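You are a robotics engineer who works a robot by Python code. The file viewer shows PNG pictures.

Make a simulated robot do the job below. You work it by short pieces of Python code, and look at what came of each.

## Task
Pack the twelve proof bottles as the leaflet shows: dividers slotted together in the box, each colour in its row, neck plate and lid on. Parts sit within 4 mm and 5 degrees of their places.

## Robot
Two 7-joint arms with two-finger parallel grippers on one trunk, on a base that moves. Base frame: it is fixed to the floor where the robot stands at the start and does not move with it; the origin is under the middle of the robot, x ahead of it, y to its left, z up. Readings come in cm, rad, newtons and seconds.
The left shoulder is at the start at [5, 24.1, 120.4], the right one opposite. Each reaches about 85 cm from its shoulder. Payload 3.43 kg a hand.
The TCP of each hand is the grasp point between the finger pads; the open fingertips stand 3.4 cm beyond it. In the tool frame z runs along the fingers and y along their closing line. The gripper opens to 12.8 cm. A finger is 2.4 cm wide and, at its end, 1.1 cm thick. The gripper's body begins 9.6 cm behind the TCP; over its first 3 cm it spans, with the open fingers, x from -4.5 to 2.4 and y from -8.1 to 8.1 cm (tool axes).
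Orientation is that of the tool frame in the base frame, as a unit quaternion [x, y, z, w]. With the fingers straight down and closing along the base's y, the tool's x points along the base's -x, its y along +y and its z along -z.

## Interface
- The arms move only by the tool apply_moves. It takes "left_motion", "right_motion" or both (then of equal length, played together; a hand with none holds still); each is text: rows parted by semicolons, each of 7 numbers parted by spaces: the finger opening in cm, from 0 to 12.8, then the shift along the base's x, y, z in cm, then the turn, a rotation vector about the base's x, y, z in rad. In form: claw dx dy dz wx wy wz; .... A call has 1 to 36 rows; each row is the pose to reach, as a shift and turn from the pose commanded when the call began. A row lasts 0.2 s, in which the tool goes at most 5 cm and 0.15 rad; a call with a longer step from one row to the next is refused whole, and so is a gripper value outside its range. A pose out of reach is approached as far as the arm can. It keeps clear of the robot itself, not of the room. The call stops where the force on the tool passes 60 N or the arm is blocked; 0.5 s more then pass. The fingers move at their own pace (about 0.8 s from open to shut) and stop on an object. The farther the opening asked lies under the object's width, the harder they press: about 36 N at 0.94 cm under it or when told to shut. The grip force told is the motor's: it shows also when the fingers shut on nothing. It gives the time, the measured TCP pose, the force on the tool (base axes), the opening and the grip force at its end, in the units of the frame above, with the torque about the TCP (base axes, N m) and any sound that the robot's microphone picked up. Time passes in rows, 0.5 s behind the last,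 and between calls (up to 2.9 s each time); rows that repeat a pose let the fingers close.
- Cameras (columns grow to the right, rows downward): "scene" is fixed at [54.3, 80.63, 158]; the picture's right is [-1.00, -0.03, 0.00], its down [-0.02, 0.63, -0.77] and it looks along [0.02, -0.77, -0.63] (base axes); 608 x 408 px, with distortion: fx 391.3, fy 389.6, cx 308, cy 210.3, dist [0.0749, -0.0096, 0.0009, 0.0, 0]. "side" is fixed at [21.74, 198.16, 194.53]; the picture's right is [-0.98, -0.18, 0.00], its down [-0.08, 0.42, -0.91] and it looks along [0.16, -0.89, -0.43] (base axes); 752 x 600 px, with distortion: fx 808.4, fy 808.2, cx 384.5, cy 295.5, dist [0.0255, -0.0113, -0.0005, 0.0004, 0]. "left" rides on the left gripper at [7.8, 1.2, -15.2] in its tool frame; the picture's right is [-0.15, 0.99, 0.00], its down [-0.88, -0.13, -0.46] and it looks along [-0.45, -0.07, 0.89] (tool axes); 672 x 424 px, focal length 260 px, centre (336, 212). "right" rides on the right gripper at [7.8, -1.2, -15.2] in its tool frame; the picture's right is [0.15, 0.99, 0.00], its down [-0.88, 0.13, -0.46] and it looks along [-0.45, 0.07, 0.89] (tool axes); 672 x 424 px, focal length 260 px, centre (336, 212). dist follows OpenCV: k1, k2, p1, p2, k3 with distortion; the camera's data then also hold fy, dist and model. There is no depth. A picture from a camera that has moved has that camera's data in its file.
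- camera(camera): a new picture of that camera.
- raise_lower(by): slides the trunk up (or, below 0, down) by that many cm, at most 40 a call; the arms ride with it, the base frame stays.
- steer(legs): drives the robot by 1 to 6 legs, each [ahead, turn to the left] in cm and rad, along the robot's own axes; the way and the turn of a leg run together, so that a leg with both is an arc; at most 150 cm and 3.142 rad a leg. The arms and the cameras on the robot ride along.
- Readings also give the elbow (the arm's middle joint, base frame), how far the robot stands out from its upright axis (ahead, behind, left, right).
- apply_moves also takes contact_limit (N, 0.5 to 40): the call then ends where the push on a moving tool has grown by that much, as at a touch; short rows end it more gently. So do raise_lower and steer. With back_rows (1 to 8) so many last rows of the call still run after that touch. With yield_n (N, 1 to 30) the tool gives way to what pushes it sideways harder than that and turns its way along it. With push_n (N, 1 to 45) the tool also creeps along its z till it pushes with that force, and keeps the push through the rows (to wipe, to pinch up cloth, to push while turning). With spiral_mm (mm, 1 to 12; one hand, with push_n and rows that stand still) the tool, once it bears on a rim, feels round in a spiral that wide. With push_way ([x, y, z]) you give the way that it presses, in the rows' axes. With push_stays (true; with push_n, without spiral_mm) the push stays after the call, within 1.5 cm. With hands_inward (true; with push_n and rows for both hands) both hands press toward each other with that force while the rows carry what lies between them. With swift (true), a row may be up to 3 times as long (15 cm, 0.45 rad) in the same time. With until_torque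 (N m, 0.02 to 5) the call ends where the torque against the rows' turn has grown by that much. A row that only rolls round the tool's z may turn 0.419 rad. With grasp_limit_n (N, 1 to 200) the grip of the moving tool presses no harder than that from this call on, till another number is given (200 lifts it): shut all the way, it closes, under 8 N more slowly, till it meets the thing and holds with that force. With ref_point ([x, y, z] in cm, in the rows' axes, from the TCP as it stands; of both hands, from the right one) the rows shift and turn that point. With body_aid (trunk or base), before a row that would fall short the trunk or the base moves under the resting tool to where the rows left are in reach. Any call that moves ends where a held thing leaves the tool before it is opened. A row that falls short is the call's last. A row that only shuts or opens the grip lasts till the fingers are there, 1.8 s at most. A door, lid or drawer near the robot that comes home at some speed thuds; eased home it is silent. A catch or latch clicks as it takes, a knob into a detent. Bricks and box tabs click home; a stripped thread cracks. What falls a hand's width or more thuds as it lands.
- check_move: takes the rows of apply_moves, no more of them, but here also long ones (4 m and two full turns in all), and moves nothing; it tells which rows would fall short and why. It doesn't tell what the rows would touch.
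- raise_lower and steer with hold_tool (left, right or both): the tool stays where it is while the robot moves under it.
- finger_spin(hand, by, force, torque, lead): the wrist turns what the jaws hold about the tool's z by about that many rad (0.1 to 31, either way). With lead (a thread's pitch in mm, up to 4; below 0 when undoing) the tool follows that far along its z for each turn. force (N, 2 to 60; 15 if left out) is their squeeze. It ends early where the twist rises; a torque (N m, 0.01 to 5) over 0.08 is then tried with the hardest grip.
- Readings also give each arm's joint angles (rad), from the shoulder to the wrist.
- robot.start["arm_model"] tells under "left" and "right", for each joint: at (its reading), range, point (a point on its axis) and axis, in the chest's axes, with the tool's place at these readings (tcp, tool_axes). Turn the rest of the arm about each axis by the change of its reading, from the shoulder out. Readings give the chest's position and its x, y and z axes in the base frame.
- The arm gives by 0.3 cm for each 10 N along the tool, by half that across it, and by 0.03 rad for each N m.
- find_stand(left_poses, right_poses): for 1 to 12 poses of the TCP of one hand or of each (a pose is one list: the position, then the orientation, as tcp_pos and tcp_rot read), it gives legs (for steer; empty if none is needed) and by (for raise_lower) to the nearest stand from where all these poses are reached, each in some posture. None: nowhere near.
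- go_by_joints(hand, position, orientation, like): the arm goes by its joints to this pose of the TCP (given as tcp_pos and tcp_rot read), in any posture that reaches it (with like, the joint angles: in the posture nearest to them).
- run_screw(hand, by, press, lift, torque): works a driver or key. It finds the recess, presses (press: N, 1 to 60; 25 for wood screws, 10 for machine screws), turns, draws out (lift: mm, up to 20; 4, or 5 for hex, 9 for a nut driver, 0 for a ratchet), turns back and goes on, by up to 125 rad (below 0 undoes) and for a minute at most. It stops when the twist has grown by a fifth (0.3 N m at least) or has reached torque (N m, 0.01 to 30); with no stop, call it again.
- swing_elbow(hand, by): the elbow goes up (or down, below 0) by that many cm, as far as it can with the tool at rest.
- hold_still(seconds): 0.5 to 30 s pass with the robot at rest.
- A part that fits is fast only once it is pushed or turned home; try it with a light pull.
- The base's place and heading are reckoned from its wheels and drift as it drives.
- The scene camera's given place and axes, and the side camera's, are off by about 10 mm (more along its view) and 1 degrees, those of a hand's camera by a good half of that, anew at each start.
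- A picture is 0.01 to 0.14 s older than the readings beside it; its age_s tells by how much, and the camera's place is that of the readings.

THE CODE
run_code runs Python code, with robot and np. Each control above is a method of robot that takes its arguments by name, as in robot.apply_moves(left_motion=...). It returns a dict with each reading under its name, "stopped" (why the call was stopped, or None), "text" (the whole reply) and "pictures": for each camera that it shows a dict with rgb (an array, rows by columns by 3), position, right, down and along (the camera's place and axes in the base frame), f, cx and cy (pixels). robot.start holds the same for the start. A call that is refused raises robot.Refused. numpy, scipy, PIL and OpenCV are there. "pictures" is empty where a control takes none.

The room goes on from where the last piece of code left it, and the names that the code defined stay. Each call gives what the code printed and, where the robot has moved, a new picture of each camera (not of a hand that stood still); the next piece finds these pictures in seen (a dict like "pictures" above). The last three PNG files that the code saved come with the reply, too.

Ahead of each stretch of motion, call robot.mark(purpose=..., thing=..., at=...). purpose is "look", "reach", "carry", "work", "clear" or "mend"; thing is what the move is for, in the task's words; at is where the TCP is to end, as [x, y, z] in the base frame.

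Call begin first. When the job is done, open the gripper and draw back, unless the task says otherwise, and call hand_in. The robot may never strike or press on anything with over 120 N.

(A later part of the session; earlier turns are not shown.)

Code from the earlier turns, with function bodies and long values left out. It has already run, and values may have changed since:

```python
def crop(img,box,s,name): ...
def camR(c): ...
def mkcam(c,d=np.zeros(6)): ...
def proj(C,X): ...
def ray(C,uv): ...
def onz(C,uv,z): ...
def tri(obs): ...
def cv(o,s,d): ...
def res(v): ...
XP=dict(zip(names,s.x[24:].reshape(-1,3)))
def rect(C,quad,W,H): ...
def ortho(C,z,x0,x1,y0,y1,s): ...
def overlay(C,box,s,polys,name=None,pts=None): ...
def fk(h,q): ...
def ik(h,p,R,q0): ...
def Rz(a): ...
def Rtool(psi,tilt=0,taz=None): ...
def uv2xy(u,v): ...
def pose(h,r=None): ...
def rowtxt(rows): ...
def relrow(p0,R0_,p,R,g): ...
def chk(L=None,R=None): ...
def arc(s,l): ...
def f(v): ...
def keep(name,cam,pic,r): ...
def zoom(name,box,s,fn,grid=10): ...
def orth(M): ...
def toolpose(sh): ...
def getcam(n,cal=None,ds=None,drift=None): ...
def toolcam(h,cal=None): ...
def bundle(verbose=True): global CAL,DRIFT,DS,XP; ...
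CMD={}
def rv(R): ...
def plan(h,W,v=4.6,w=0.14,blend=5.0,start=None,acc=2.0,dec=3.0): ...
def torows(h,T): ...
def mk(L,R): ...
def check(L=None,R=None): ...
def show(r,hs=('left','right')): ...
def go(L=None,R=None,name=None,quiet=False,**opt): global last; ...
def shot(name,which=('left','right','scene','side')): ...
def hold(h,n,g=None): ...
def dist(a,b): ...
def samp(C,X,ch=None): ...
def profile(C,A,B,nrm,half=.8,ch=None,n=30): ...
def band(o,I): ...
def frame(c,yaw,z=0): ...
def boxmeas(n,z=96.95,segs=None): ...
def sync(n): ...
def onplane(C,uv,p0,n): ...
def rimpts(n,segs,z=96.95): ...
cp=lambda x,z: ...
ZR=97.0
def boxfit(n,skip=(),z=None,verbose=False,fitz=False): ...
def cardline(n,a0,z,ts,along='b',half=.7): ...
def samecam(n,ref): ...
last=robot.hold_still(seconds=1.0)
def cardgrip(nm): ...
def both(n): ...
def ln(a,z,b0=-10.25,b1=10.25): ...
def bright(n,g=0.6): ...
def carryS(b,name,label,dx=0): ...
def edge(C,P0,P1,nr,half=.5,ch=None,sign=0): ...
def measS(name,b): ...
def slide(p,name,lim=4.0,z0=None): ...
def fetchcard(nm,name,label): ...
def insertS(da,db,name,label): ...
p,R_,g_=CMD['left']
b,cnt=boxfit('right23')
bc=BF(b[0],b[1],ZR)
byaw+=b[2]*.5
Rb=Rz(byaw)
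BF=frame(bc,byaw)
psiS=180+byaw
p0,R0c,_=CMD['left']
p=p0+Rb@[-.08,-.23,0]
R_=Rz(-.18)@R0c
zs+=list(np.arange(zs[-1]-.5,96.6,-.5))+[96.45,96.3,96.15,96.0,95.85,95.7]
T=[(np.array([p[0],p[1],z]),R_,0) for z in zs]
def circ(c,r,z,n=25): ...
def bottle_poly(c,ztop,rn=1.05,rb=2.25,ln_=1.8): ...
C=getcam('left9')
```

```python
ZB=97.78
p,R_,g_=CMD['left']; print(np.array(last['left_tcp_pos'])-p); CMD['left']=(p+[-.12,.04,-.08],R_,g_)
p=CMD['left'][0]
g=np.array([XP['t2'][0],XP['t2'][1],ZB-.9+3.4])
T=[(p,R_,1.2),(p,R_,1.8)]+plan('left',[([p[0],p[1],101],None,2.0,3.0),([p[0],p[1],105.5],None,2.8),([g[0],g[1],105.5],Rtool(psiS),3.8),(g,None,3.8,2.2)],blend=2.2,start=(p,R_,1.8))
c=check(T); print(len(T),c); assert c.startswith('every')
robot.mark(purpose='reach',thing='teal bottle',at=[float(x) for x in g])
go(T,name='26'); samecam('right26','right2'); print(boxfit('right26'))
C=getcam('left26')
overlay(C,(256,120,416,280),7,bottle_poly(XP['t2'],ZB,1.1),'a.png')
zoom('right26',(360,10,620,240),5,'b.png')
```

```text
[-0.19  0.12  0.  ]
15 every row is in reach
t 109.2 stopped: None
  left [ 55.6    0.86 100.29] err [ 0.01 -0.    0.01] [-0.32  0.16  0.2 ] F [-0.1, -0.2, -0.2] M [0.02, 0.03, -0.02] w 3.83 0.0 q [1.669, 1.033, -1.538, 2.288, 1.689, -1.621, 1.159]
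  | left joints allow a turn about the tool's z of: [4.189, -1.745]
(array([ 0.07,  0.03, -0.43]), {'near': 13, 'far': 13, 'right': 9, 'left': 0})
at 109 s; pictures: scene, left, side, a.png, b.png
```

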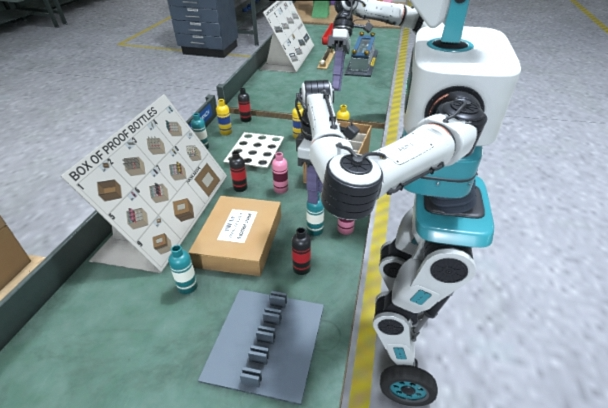

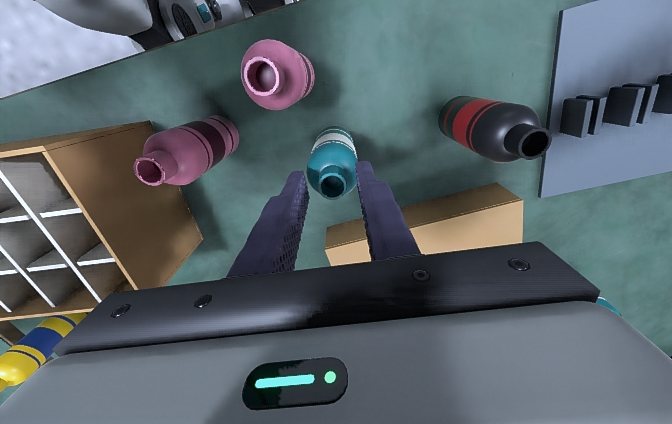

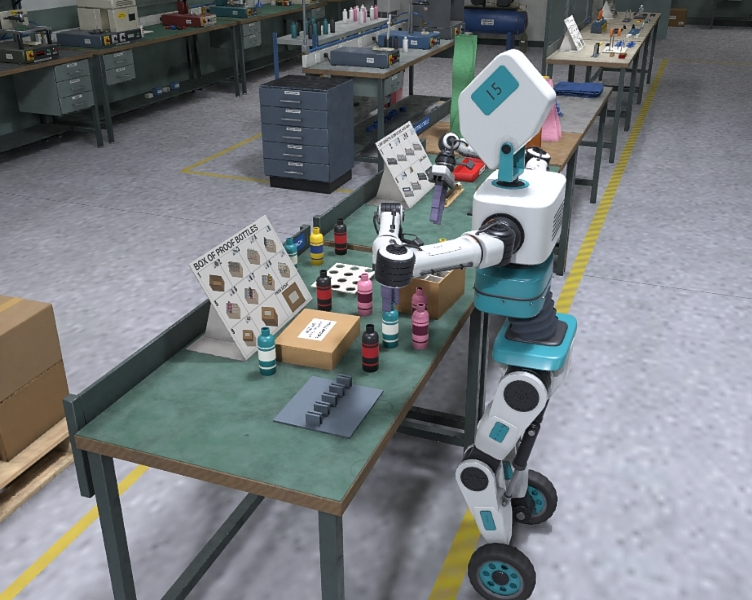

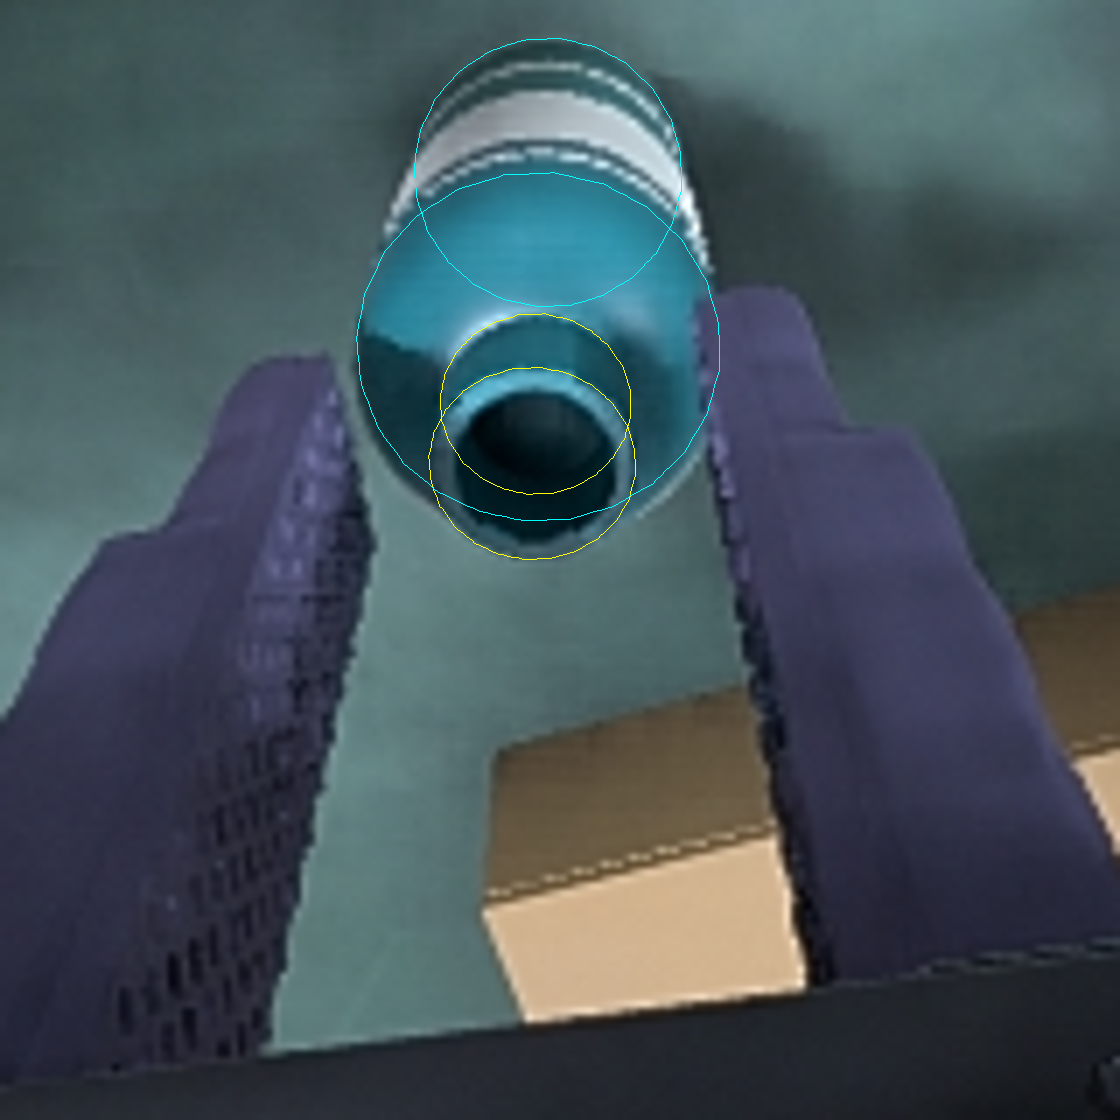

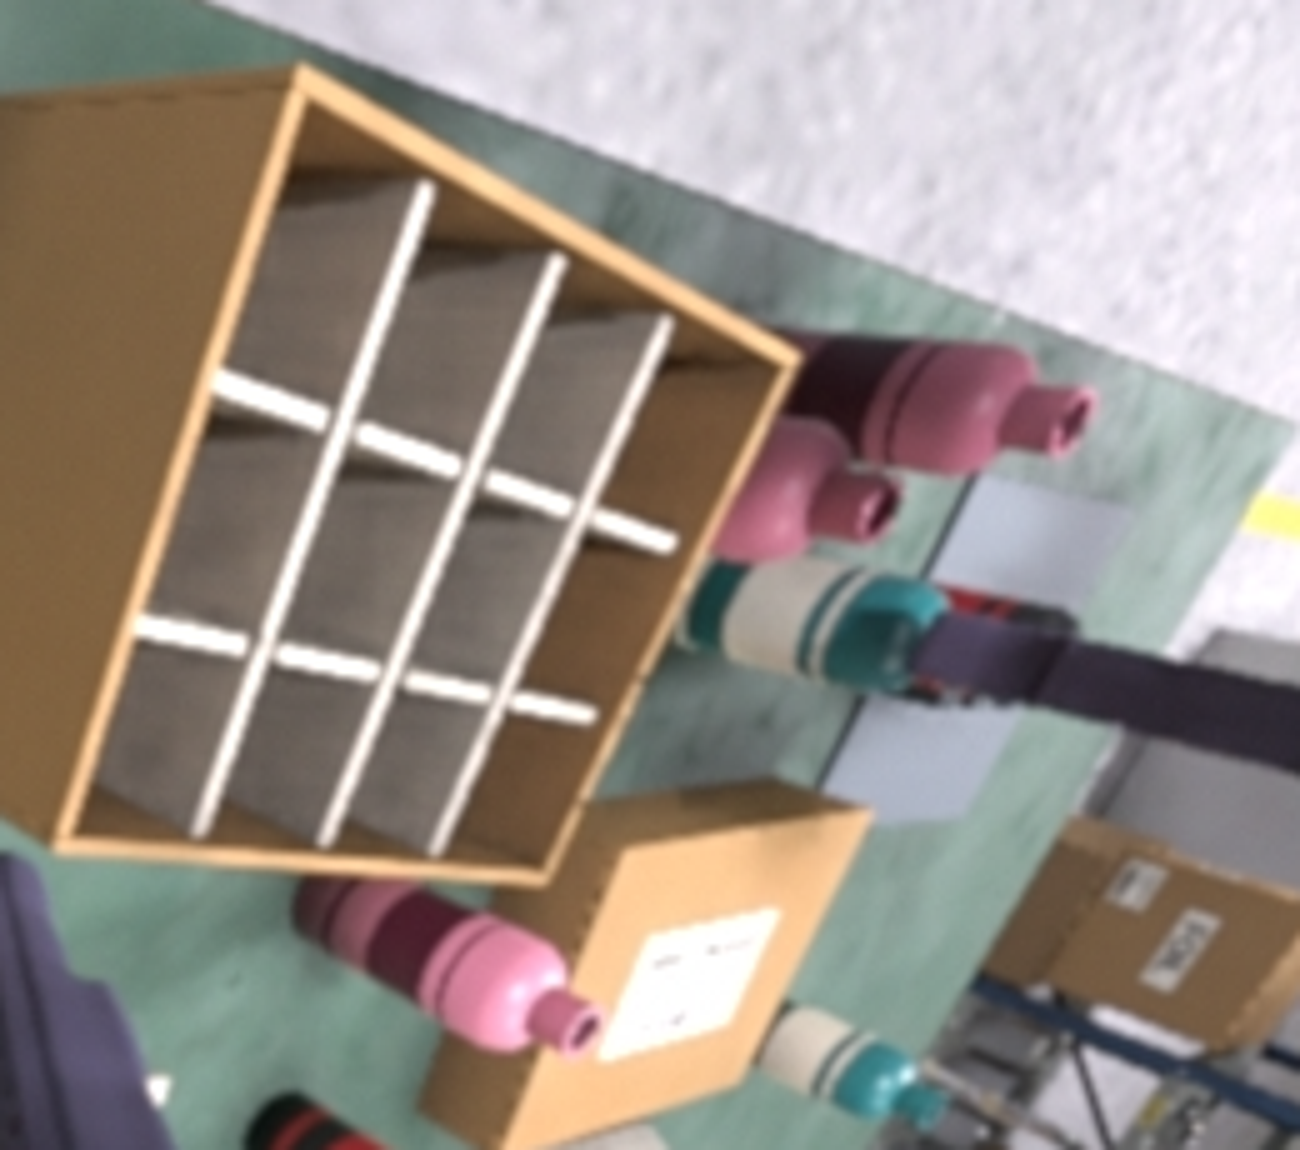

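```python
b,cnt=boxfit('right26'); bc=BF(b[0],b[1]-.05,ZR); byaw+=b[2]*.7; Rb=Rz(byaw); BF=frame(bc,byaw); psiS=180+byaw; psiL=90+byaw; print(bc,byaw)
ZT=85.08
ROW=dict(t=7.95,p=2.65,k=-2.65,y=-7.95)
HELD={}
def carry(h,cell,Rend,name,label,close=True,other=None,via=None,gw=1.4):
    """lift the gripped bottle and bring it to hover over a cell; HELD[h] = mouth in the tool frame"""
    p,R_,_=CMD[h]; m=HELD[h]; mouth=p+R_@m
    pts=[(mouth+[0,0,3],R_,gw,3.5),(mouth+[0,0,14.0],R_,gw)]
    tgt=BF(cell[0],cell[1],ZB+12.45); d=(mouth-tgt)[:2]; d/=np.linalg.norm(d)
    if via is not None: pts+=[(np.r_[via[0],ZB+14.2],via[1],gw)]
    pts+=[(np.r_[tgt[:2]+d*2.5,ZB+14.0],Rend,gw),(tgt,Rend,gw,2.5)]
    T=plan(h,[(x[0]-x[1]@m,)+tuple(x[1:]) for x in pts],blend=1.6,start=(p,R_,gw))
    if close: T=[(p,R_,gw)]*2+T
    kw={('L' if h=='left' else 'R'):T}
    if other: kw['R' if h=='left' else 'L']=other
    c=check(**kw); print(len(T),c); assert c.startswith('every')
    e=BF(cell[0],cell[1],ZB+.2)-Rend@m
    robot.mark(purpose='carry',thing=label,at=[float(x) for x in e])
    go(**kw,name=name)
HELD['left']=np.array([0,0,2.5])
carry('left',(-5.3,7.95),Rtool(psiS),'27','teal bottle')
samecam('right27','right2')
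print(boxfit('left27'),boxfit('right27'))
C=getcam('left27'); m=C['tp']+C['tR']@HELD['left']
def cellpoly(cell,z=96.25,off=(0,0)): return [([BF(cell[0]+off[0]+a,cell[1]+off[1]+b,z) for a,b in((-2.45,-2.45),(2.45,-2.45),(2.45,2.45),(-2.45,2.45),(-2.45,-2.45))],'red')]
overlay(C,(256,90,416,250),7,bottle_poly(m,m[2],1.1)+cellpoly((-5.3,7.95)),'a.png')
overlay(getcam('right27'),(440,20,640,180),7,bottle_poly(m,m[2],1.1)+cellpoly((-5.3,7.95)),'b.png')
print(Rb.T@(m-bc))
```

```text
[ 48.88 -29.61  97.  ] -16.821715542323243
14 every row is in reach
t 112.9 stopped: None
  left [ 46.07 -20.48 112.71] err [-0.03 -0.02 -0.02] [ 0.1  -0.13 -0.09] F [0.0, 0.8, 0.0] M [-0.02, -0.02, 0.04] w 2.06 21.6 q [2.0, 0.208, -1.41, 1.943, 2.053, -1.639, 1.679]
  | left joints allow a turn about the tool's z of: [4.712, -1.92]
(array([-0.  , -0.13, -0.04]), {'near': 13, 'far': 8, 'right': 9, 'left': 2}) (array([-0.  ,  0.05, -0.13]), {'near': 13, 'far': 13, 'right': 9, 'left': 0})
[-5.2   7.94 13.19]
at 113 s; pictures: scene, left, side, a.png, b.png
```

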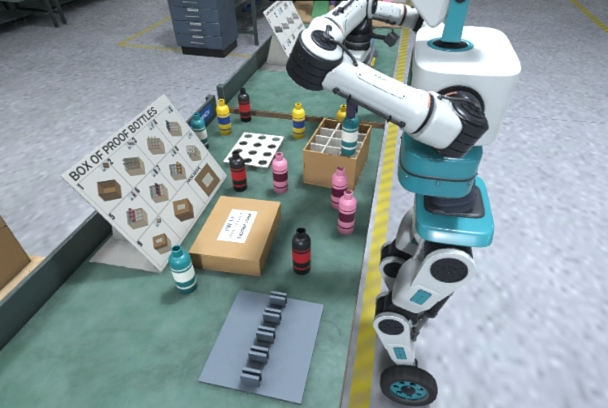

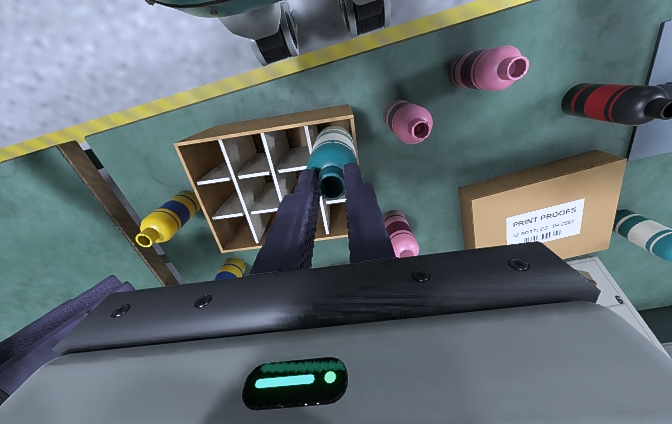

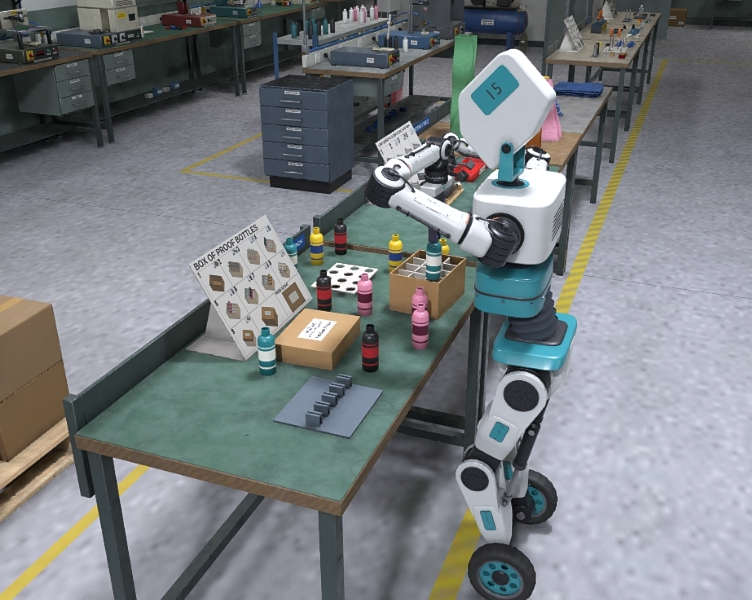

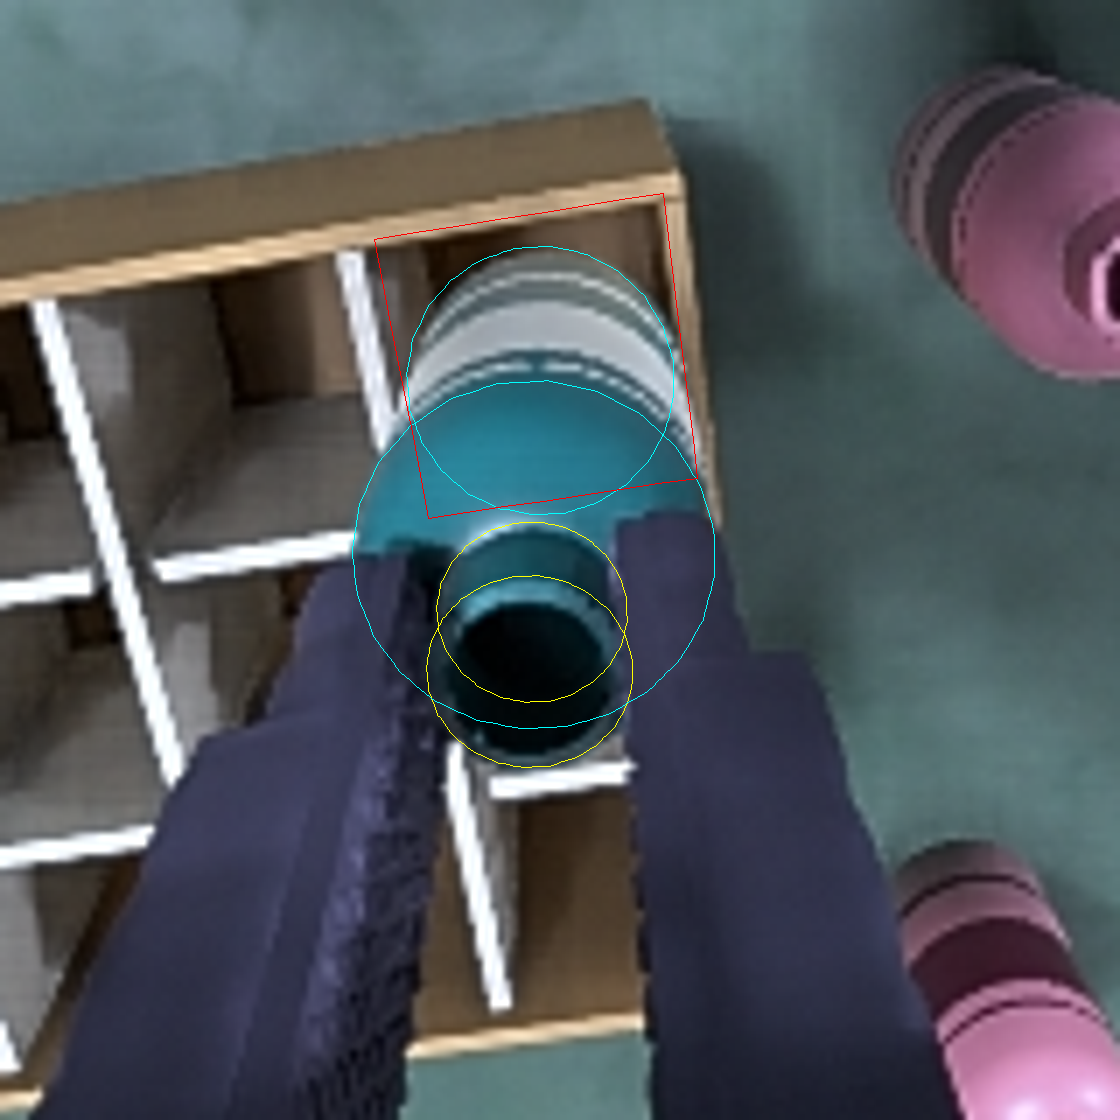

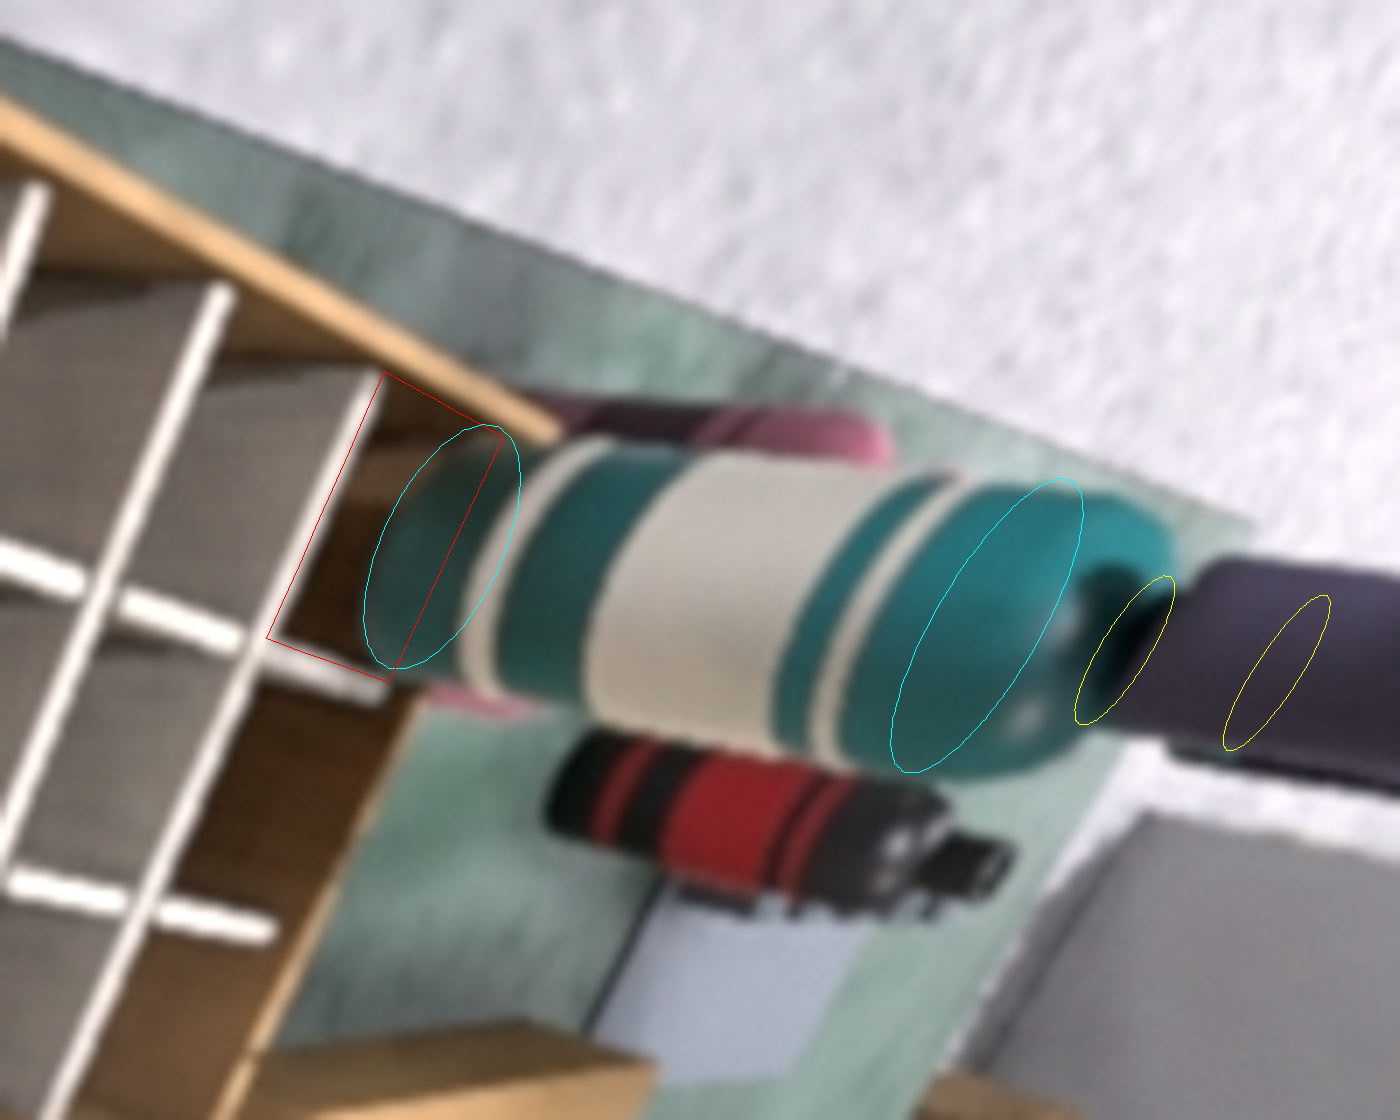

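```python
def lower(h,da,db,name,label,lim=4.0):
    p0,R_,gw=CMD[h]; p=p0+Rb@[da,db,0]; zf=ZB+.2-(R_@HELD[h])[2]
    robot.mark(purpose='carry',thing=label,at=[float(p[0]),float(p[1]),float(zf)])
    zs=[p0[2]-d for d in(.1,.4,.75,1.1,1.5,1.9)]; zs+=list(np.arange(zs[-1]-.5,zf+.45,-.5))+[zf+d for d in(.3,.1,-.1,-.3,-.45)]
    T=[(np.array([p[0],p[1],z]),R_,gw) for z in zs]
    go(**{('L' if h=='left' else 'R'):T},contact_limit=lim,name=name)
    z=CMD[h][0][2]; CMD[h]=(np.array([p[0],p[1],z]),R_,gw)
    print('rows',len(T),'z above the expected floor: %.2f'%(z-zf))
    return z-zf
lower('left',-.2,-.1,'28','teal bottle'); samecam('right28','right2'); print(boxfit('right28'))
zoom('left28',(236,90,436,270),5,'a.png'); zoom('right28',(440,20,640,180),6,'b.png')
```

```text
t 119.1 stopped: stopped in row 28 (left hand): the force on the tool changed by as much as was asked; the commanded pose now lies on the row's line, as far along as the tool got
  left [ 46.08 -20.44 100.6 ] err [0. 0. 0.] [ 0.1  -0.13 -0.09] F [0.0, -0.3, -0.6] M [0.01, 0.01, 0.03] w 2.06 22.1 q [1.824, 0.192, -1.635, 2.082, 1.78, -1.44, 1.759]
  | left joints allow a turn about the tool's z of: [4.712, -1.92]
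  | stopped in row 28 (left hand): the force on the tool changed by as much as was asked; the commanded pose now lies on the row's line, as far along as the tool got
rows 30 z above the expected floor: 0.12
(array([ 0.01,  0.06, -0.13]), {'near': 13, 'far': 13, 'right': 9, 'left': 0})
at 119 s; pictures: scene, left, side, a.png, b.png
```

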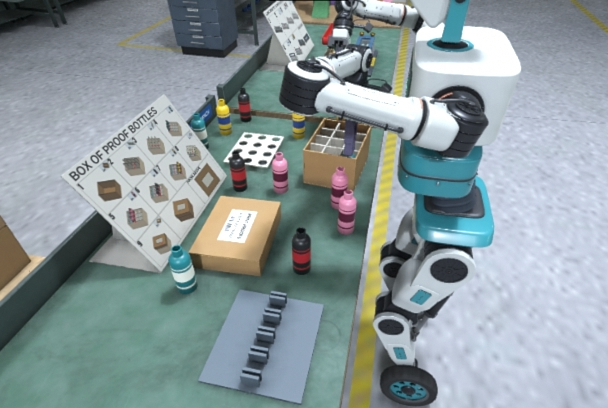

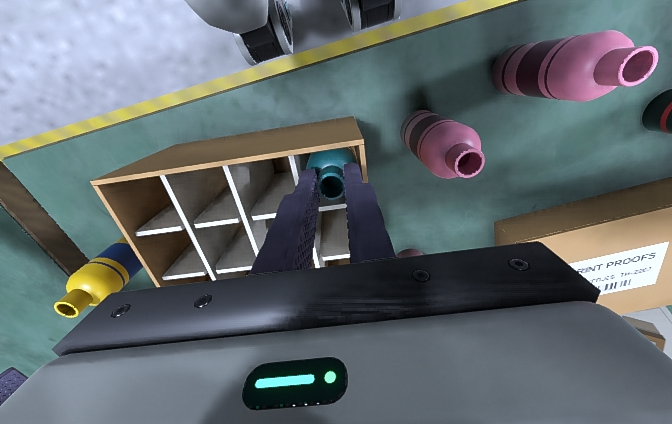

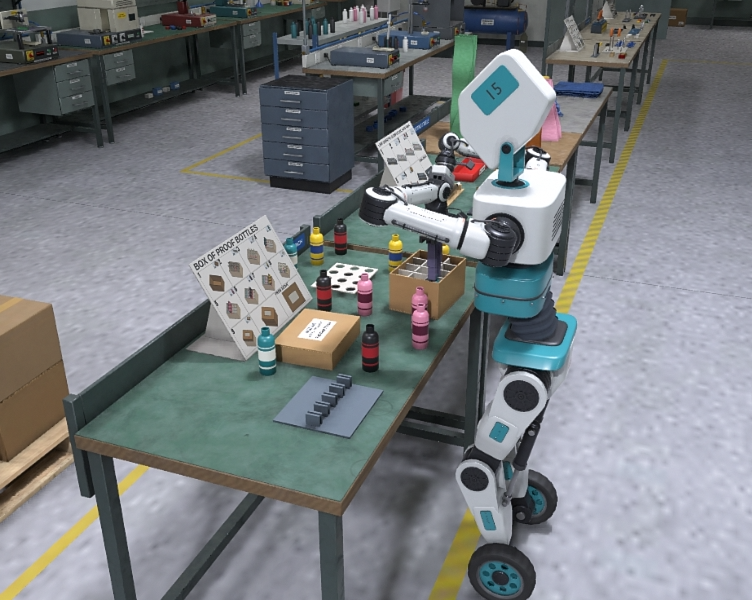

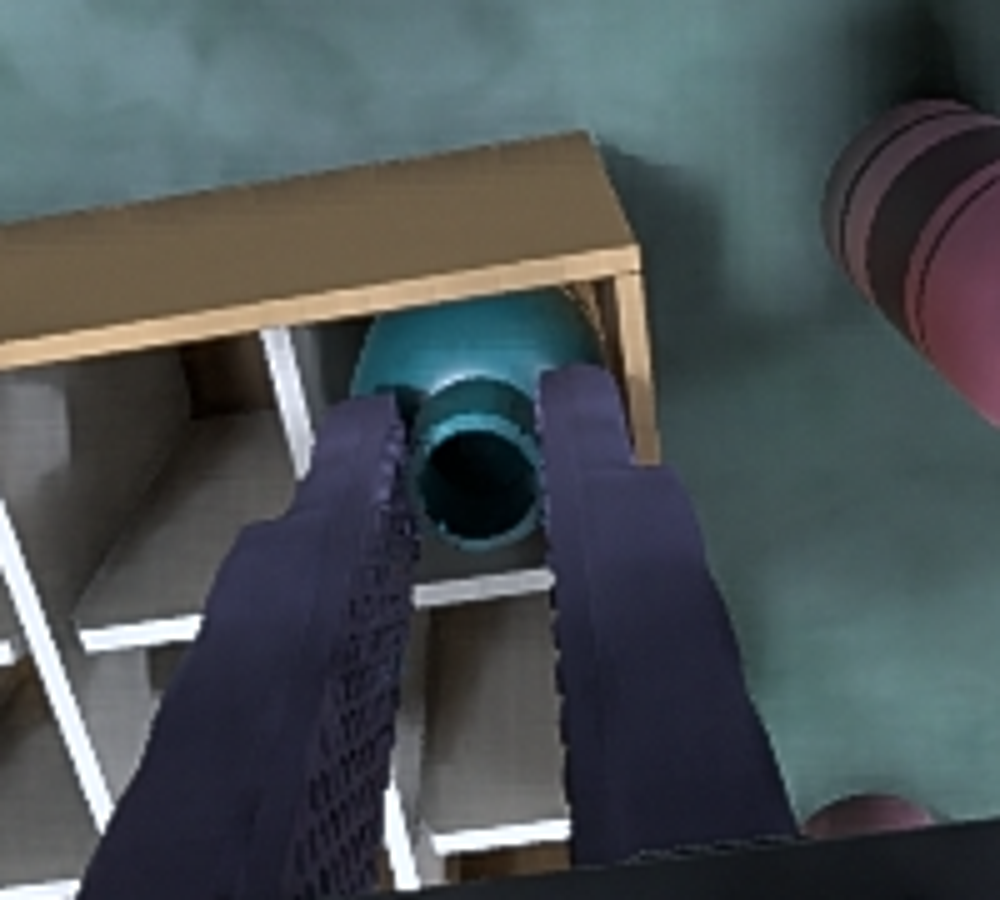

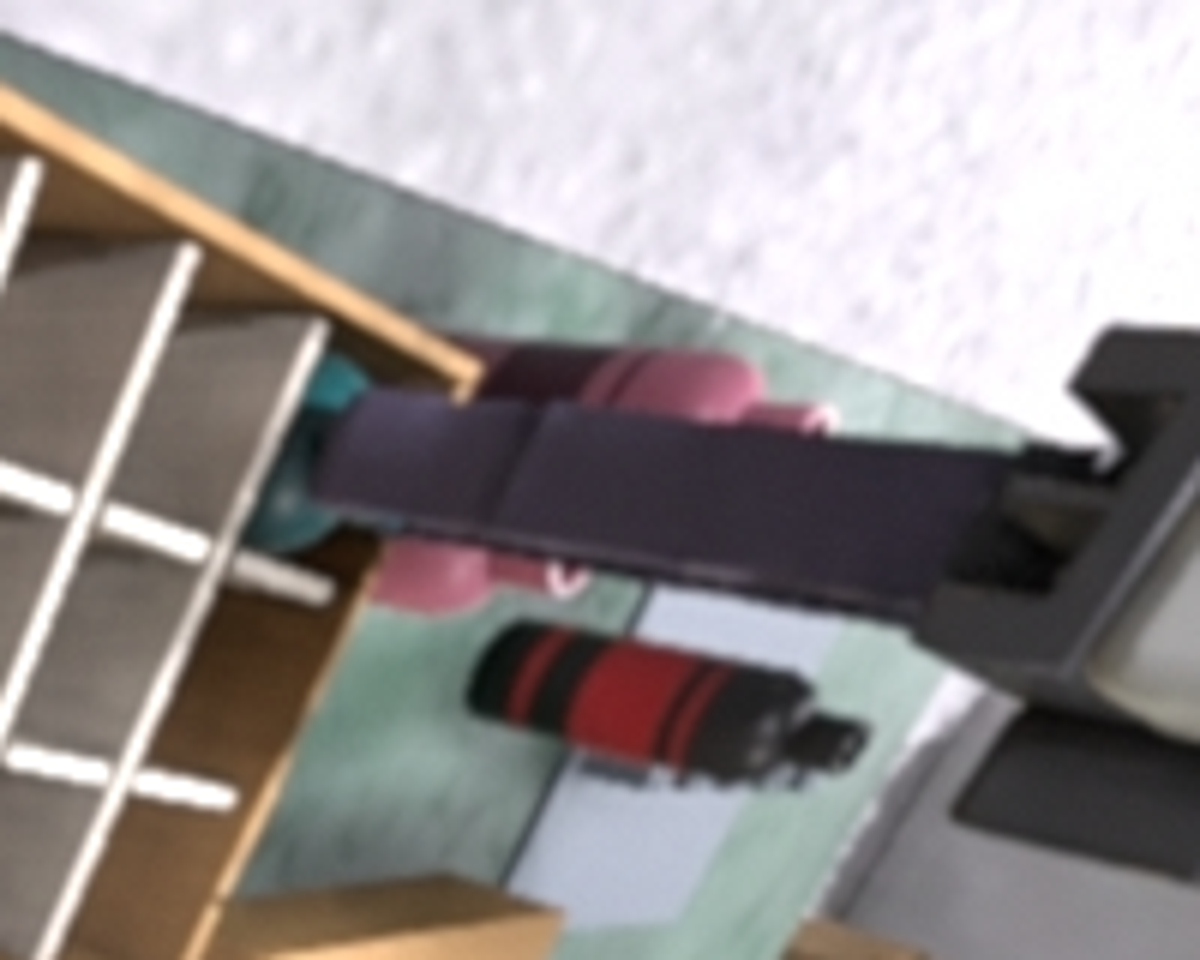

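```python
def tiltgrasp(az,tilt,depth=1.3):
    R_=Rtool(az,tilt,az); m=np.array([-1.1,0,3.35])+R_.T@[0,0,depth]; return R_,m
def release(h,gopen=3.0):
    p,R_,_=CMD[h]; return [(p,R_,2.6),(p,R_,gopen)],(p,R_,gopen)
def reachpath(h,xy,R_,m,start,up=4.0,stop=0.0,mid=None,go_=3.8,cruise=4.5):
    """from a cell (or a rest pose) to a bottle's neck; stop>0 ends that far above it"""
    p,Rs,g0=start; g=np.array([xy[0],xy[1],ZB])-R_@m; W=[]
    if up: W.append((p+[0,0,up],Rs,3.4,3.2))
    if mid: W+=mid
    if stop: W+=[(g+[0,0,stop],R_,go_)]
    else: W+=[(g+[0,0,cruise],R_,go_),(g,R_,go_,2.2)]
    return plan(h,W,blend=2.0,start=start),g
pre,st=release('left')
RL=Rtool(178); TL,gL=reachpath('left',XP['t1'],RL,np.array([0,0,2.5]),st); TL=pre+TL
R3,m3=tiltgrasp(-3,46); print(m3)
g3=np.array([XP['t3'][0],XP['t3'][1],ZB])-R3@m3
pr,Rr,_=CMD['right']
TR=plan('right',[([66,-50,110],Rtool(85,25,30),3.8),(g3+[-2.0,0,3.5],R3,3.8)],blend=8)
print(len(TL),len(TR),g3,check(TL,TR))
Rp=Rz(psiL+3)@R3
tp=lambda x,R_:(np.array(x)-R_@m3,R_,3)
W=[(g3+[-2.0,0,3.5],R3,3),(g3,R3,3),tp([XP['t3'][0]-.5,XP['t3'][1],ZB+4],R3),tp([80,-38,ZB+14],Rz(15)@R3),tp(BF(0,7.95,ZB+13),Rp),tp(BF(0,7.95,ZB+.2),Rp)]
print(check([TL[-1]]*7,[TR[len(TR)//2]]+W))
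```

```text
[-0.16  0.    2.45]
20 24 [ 95.08 -42.19  99.6 ] every row is in reach
every row is in reach
at 119 s; pictures: scene, side
```

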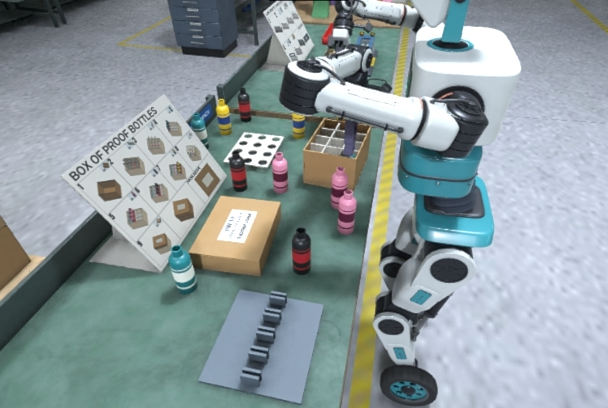

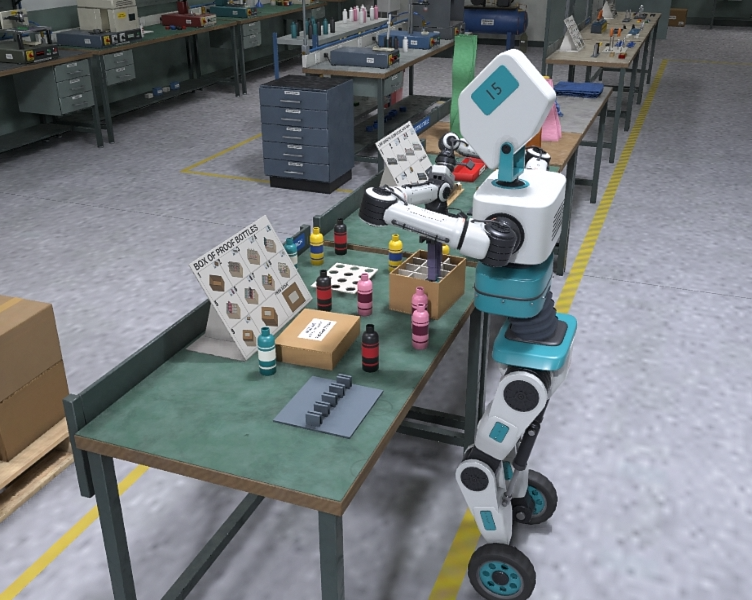

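```python
robot.mark(purpose='reach',thing='teal bottles',at=[float(x) for x in gL])
go(TL,TR,name='29')
def mouthfit(n,guess,z=None,r=0.95,span=.8):
    """centre of a bottle mouth (bright ring) at known height"""
    C=getcam(n); z=z or ZB; th=np.linspace(0,2*np.pi,48,endpoint=False); U=np.c_[np.cos(th),np.sin(th),0*th]
    def sc(c):
        c3=np.r_[c,z]; I=lambda rr:samp(C,c3+U*rr)
        return np.mean(np.clip(I(r)-I(.68),-25,25))+.5*np.mean(np.clip(I(r)-I(1.22),-25,25))
    best=np.array(guess[:2],float)
    for st,sp in((.1,span),(.02,.1)):
        o=np.arange(-sp,sp+1e-6,st); cand=[best+[a,b] for a in o for b in o]; best=cand[int(np.argmax([sc(c) for c in cand]))]
    return best
def seeb(n,k,fn,s=7,w=70):
    C=getcam(n); c=mouthfit(n,XP[k]); u=proj(C,np.r_[c,ZB])[0].astype(int)
    overlay(C,(u[0]-w,u[1]-w,u[0]+w,u[1]+w),s,bottle_poly(c,ZB,1.1),fn)
    m=C['tR'].T@(np.r_[c,ZB]-C['tp']); print(k,'seen at',c,'expected',XP[k][:2],'in tool',m); return c,m
c1,m1=seeb('left29','t1','a.png'); c3,_=seeb('right29','t3','b.png')
```

```text
t 124.3 stopped: None
  left [ 85.04  21.07 100.39] err [ 0.08 -0.07  0.11] [ 0.11 -0.   -0.18] F [0.7, -0.8, 0.3] M [0.01, -0.01, -0.01] w 3.75 0.1 q [1.667, 0.749, -1.649, 0.71, 1.625, -1.616, 0.106]
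  right [ 93.11 -42.07 102.89] err [ 0.03  0.12 -0.21] [-0.03 -0.16  0.13] F [-0.4, 0.5, 0.7] M [-0.01, 0.01, 0.0] w 3.79 0.0 q [1.396, 0.25, -1.185, 0.86, -2.285, 0.984, 0.504]
  | left joints allow a turn about the tool's z of: [2.967, -2.793]
  | right joints allow a turn about the tool's z of: [2.793, -3.665]
t1 seen at [85.12 21.1 ] expected [84.96 21.14] in tool [-0.06  0.06  2.51]
t3 seen at [ 96.94 -42.32] expected [ 96.72 -42.28] in tool [-1.07  0.01  6.33]
at 124 s; pictures: scene, right, left, side, a.png, b.png
```

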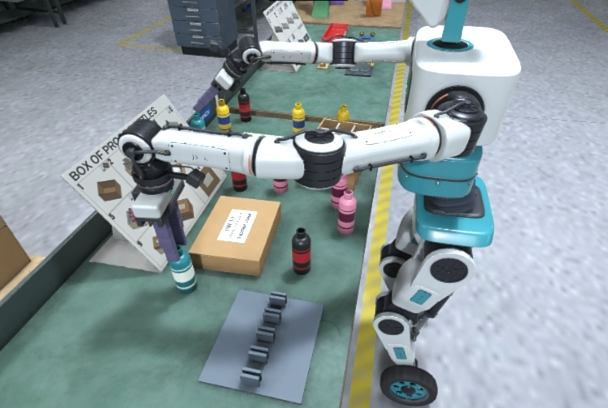

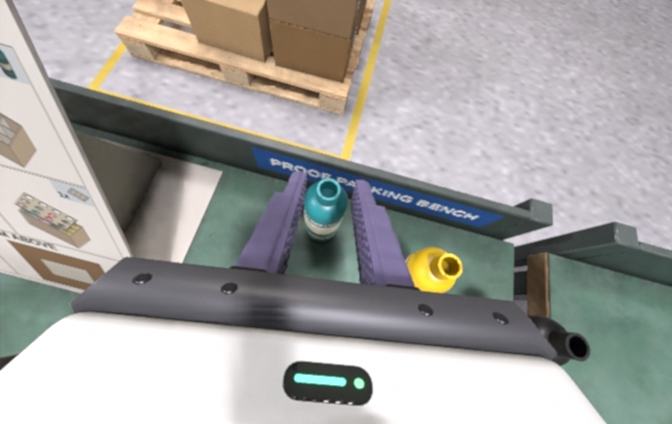

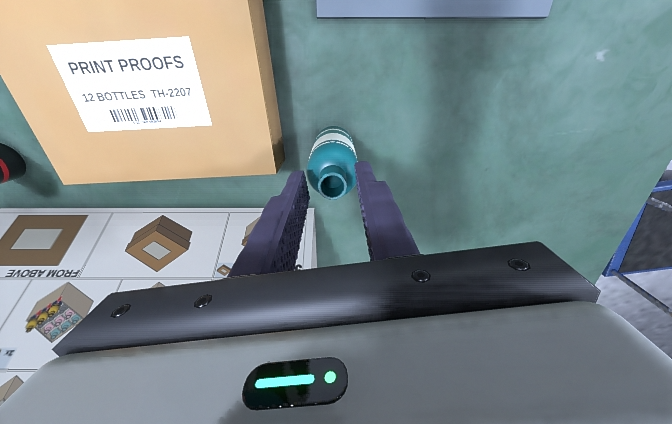

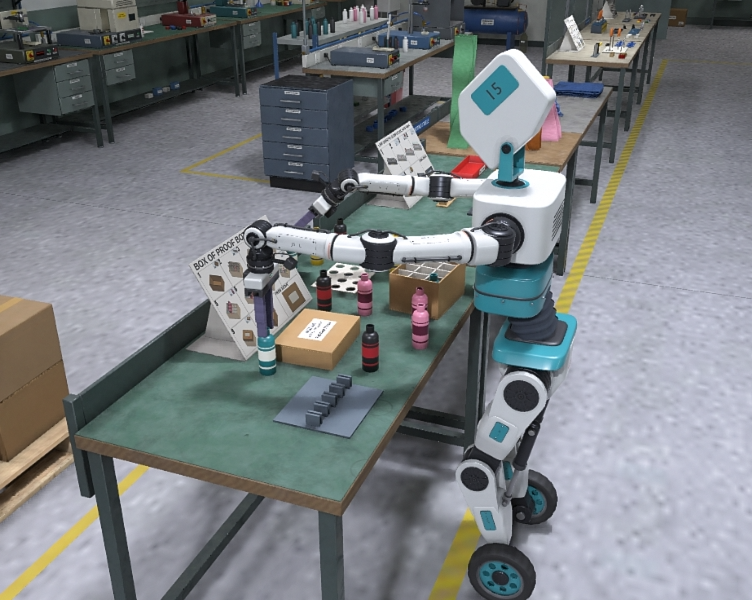

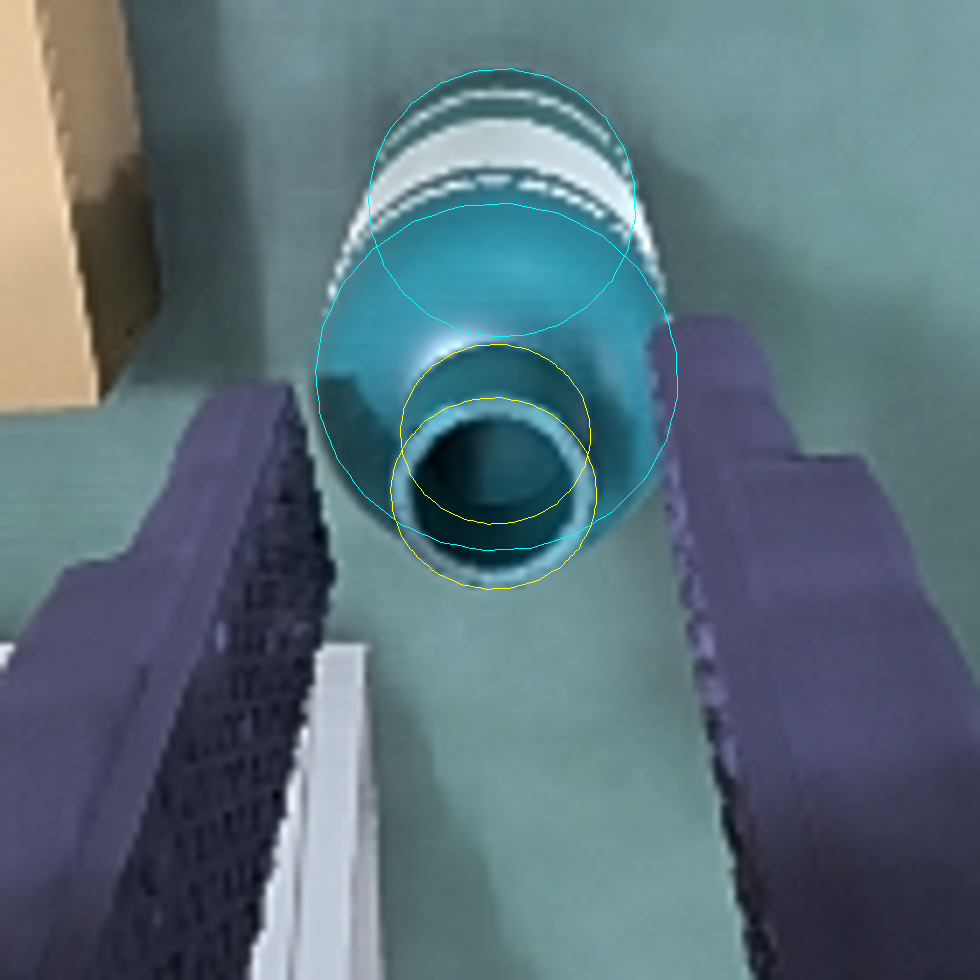

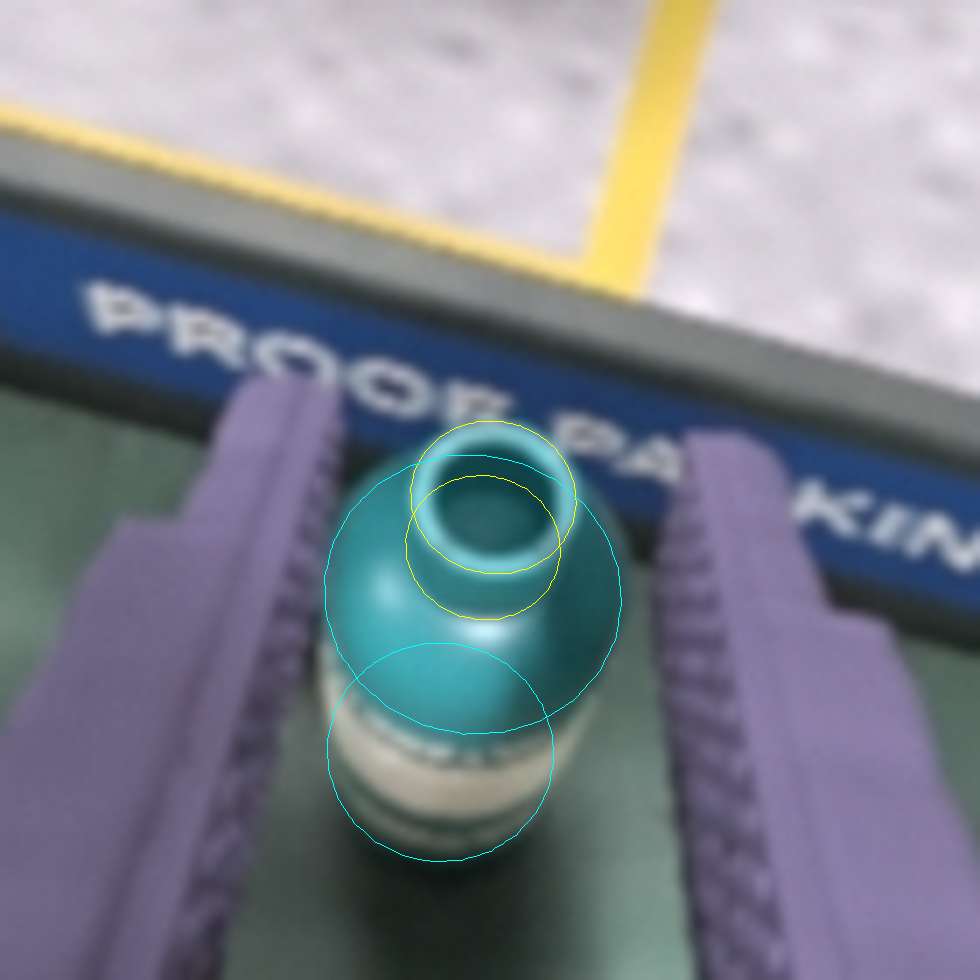

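```python
def carry(h,cell,Rend,name,label,lift=None,other=None,gw=1.4,fix=None):
    p,R_,_=CMD[h]; m=HELD[h]
    T0=[]
    if fix is not None: p=p+fix; T0=[(p,R_,3.0)]
    mouth=p+R_@m; tgt=BF(cell[0],cell[1],ZB+12.45)
    pts=[(mouth+[0,0,2.5],R_,gw,3.5)]
    pts+=[(mouth+np.array(d),R_ if Rv is None else Rv,gw) for d,Rv in (lift or [((0,0,14),None)])]
    d=(pts[-1][0]-tgt)[:2]; d/=np.linalg.norm(d)
    pts+=[(np.r_[tgt[:2]+d*2.5,ZB+14.0],Rend,gw),(tgt,Rend,gw,2.5)]
    T=plan(h,[(x[0]-x[1]@m,)+tuple(x[1:]) for x in pts],blend=1.6 if lift is None else 3.0,start=(p,R_,gw))
    T=T0+[(p,R_,gw)]*2+T
    kw={('L' if h=='left' else 'R'):T}
    if other: kw['R' if h=='left' else 'L']=other
    c=check(**kw); print(len(T),c); assert c.startswith('every')
    e=BF(cell[0],cell[1],ZB+.2)-Rend@m
    robot.mark(purpose='carry',thing=label,at=[float(x) for x in e])
    go(**kw,name=name)
    return aim(h,cell,name)
def aim(h,cell,name):
    C=getcam(h+name); b,cnt=boxfit(h+name); m=C['tp']+C['tR']@HELD[h]
    up=C['tR']@AXIS[h]; foot=m-12.7*up
    q=Rb.T@(foot-bc); yw=np.radians(b[2]); cc=np.array([cell[0]+b[0]-yw*cell[1],cell[1]+b[1]+yw*cell[0]])
    print('box',b,cnt,'foot',q,'cell',cc,'correction',cc-q[:2])
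    u=proj(C,(m+foot)/2)[0].astype(int)
    overlay(C,(u[0]-80,max(0,u[1]-80),u[0]+80,u[1]+80),7,[(circ(m,1.1,m[2]),'yellow'),(circ(m-3.6*up,2.25,m[2]-3.6),'cyan'),(circ(foot,2.25,foot[2]),'cyan')]+cellpoly(cc),'a.png')
    return cc-q[:2]
AXIS={}
def setheld(h,n,m):
    HELD[h]=np.array([m[0],0,m[2]]); a=getcam(n)['tR'].T@[0,0,1.]; a[1]=0; AXIS[h]=a/np.linalg.norm(a)
setheld('left','left29',m1)
cor=carry('left',(5.3,7.95),Rtool(psiS),'30','teal bottle',lift=[((-2,0,7.5),None),((-12,-10,14),Rtool(174))])
```

```text
19 every row is in reach
t 128.8 stopped: None
  left [ 56.28 -23.39 112.87] err [0.09 0.12 0.13] [0.13 0.1  0.14] F [-0.7, 1.1, -0.6] M [-0.01, -0.05, -0.01] w 2.06 21.8 q [1.981, 0.169, -1.527, 1.592, 1.979, -1.67, 1.346]
  | left joints allow a turn about the tool's z of: [4.363, -2.094]
box [ 0.   -0.07 -0.02] {'near': 11, 'far': 9, 'right': 9, 'left': 7} foot [5.32 8.15 0.65] cell [5.3  7.88] correction [-0.02 -0.27]
at 129 s; pictures: scene, left, side, a.png
```

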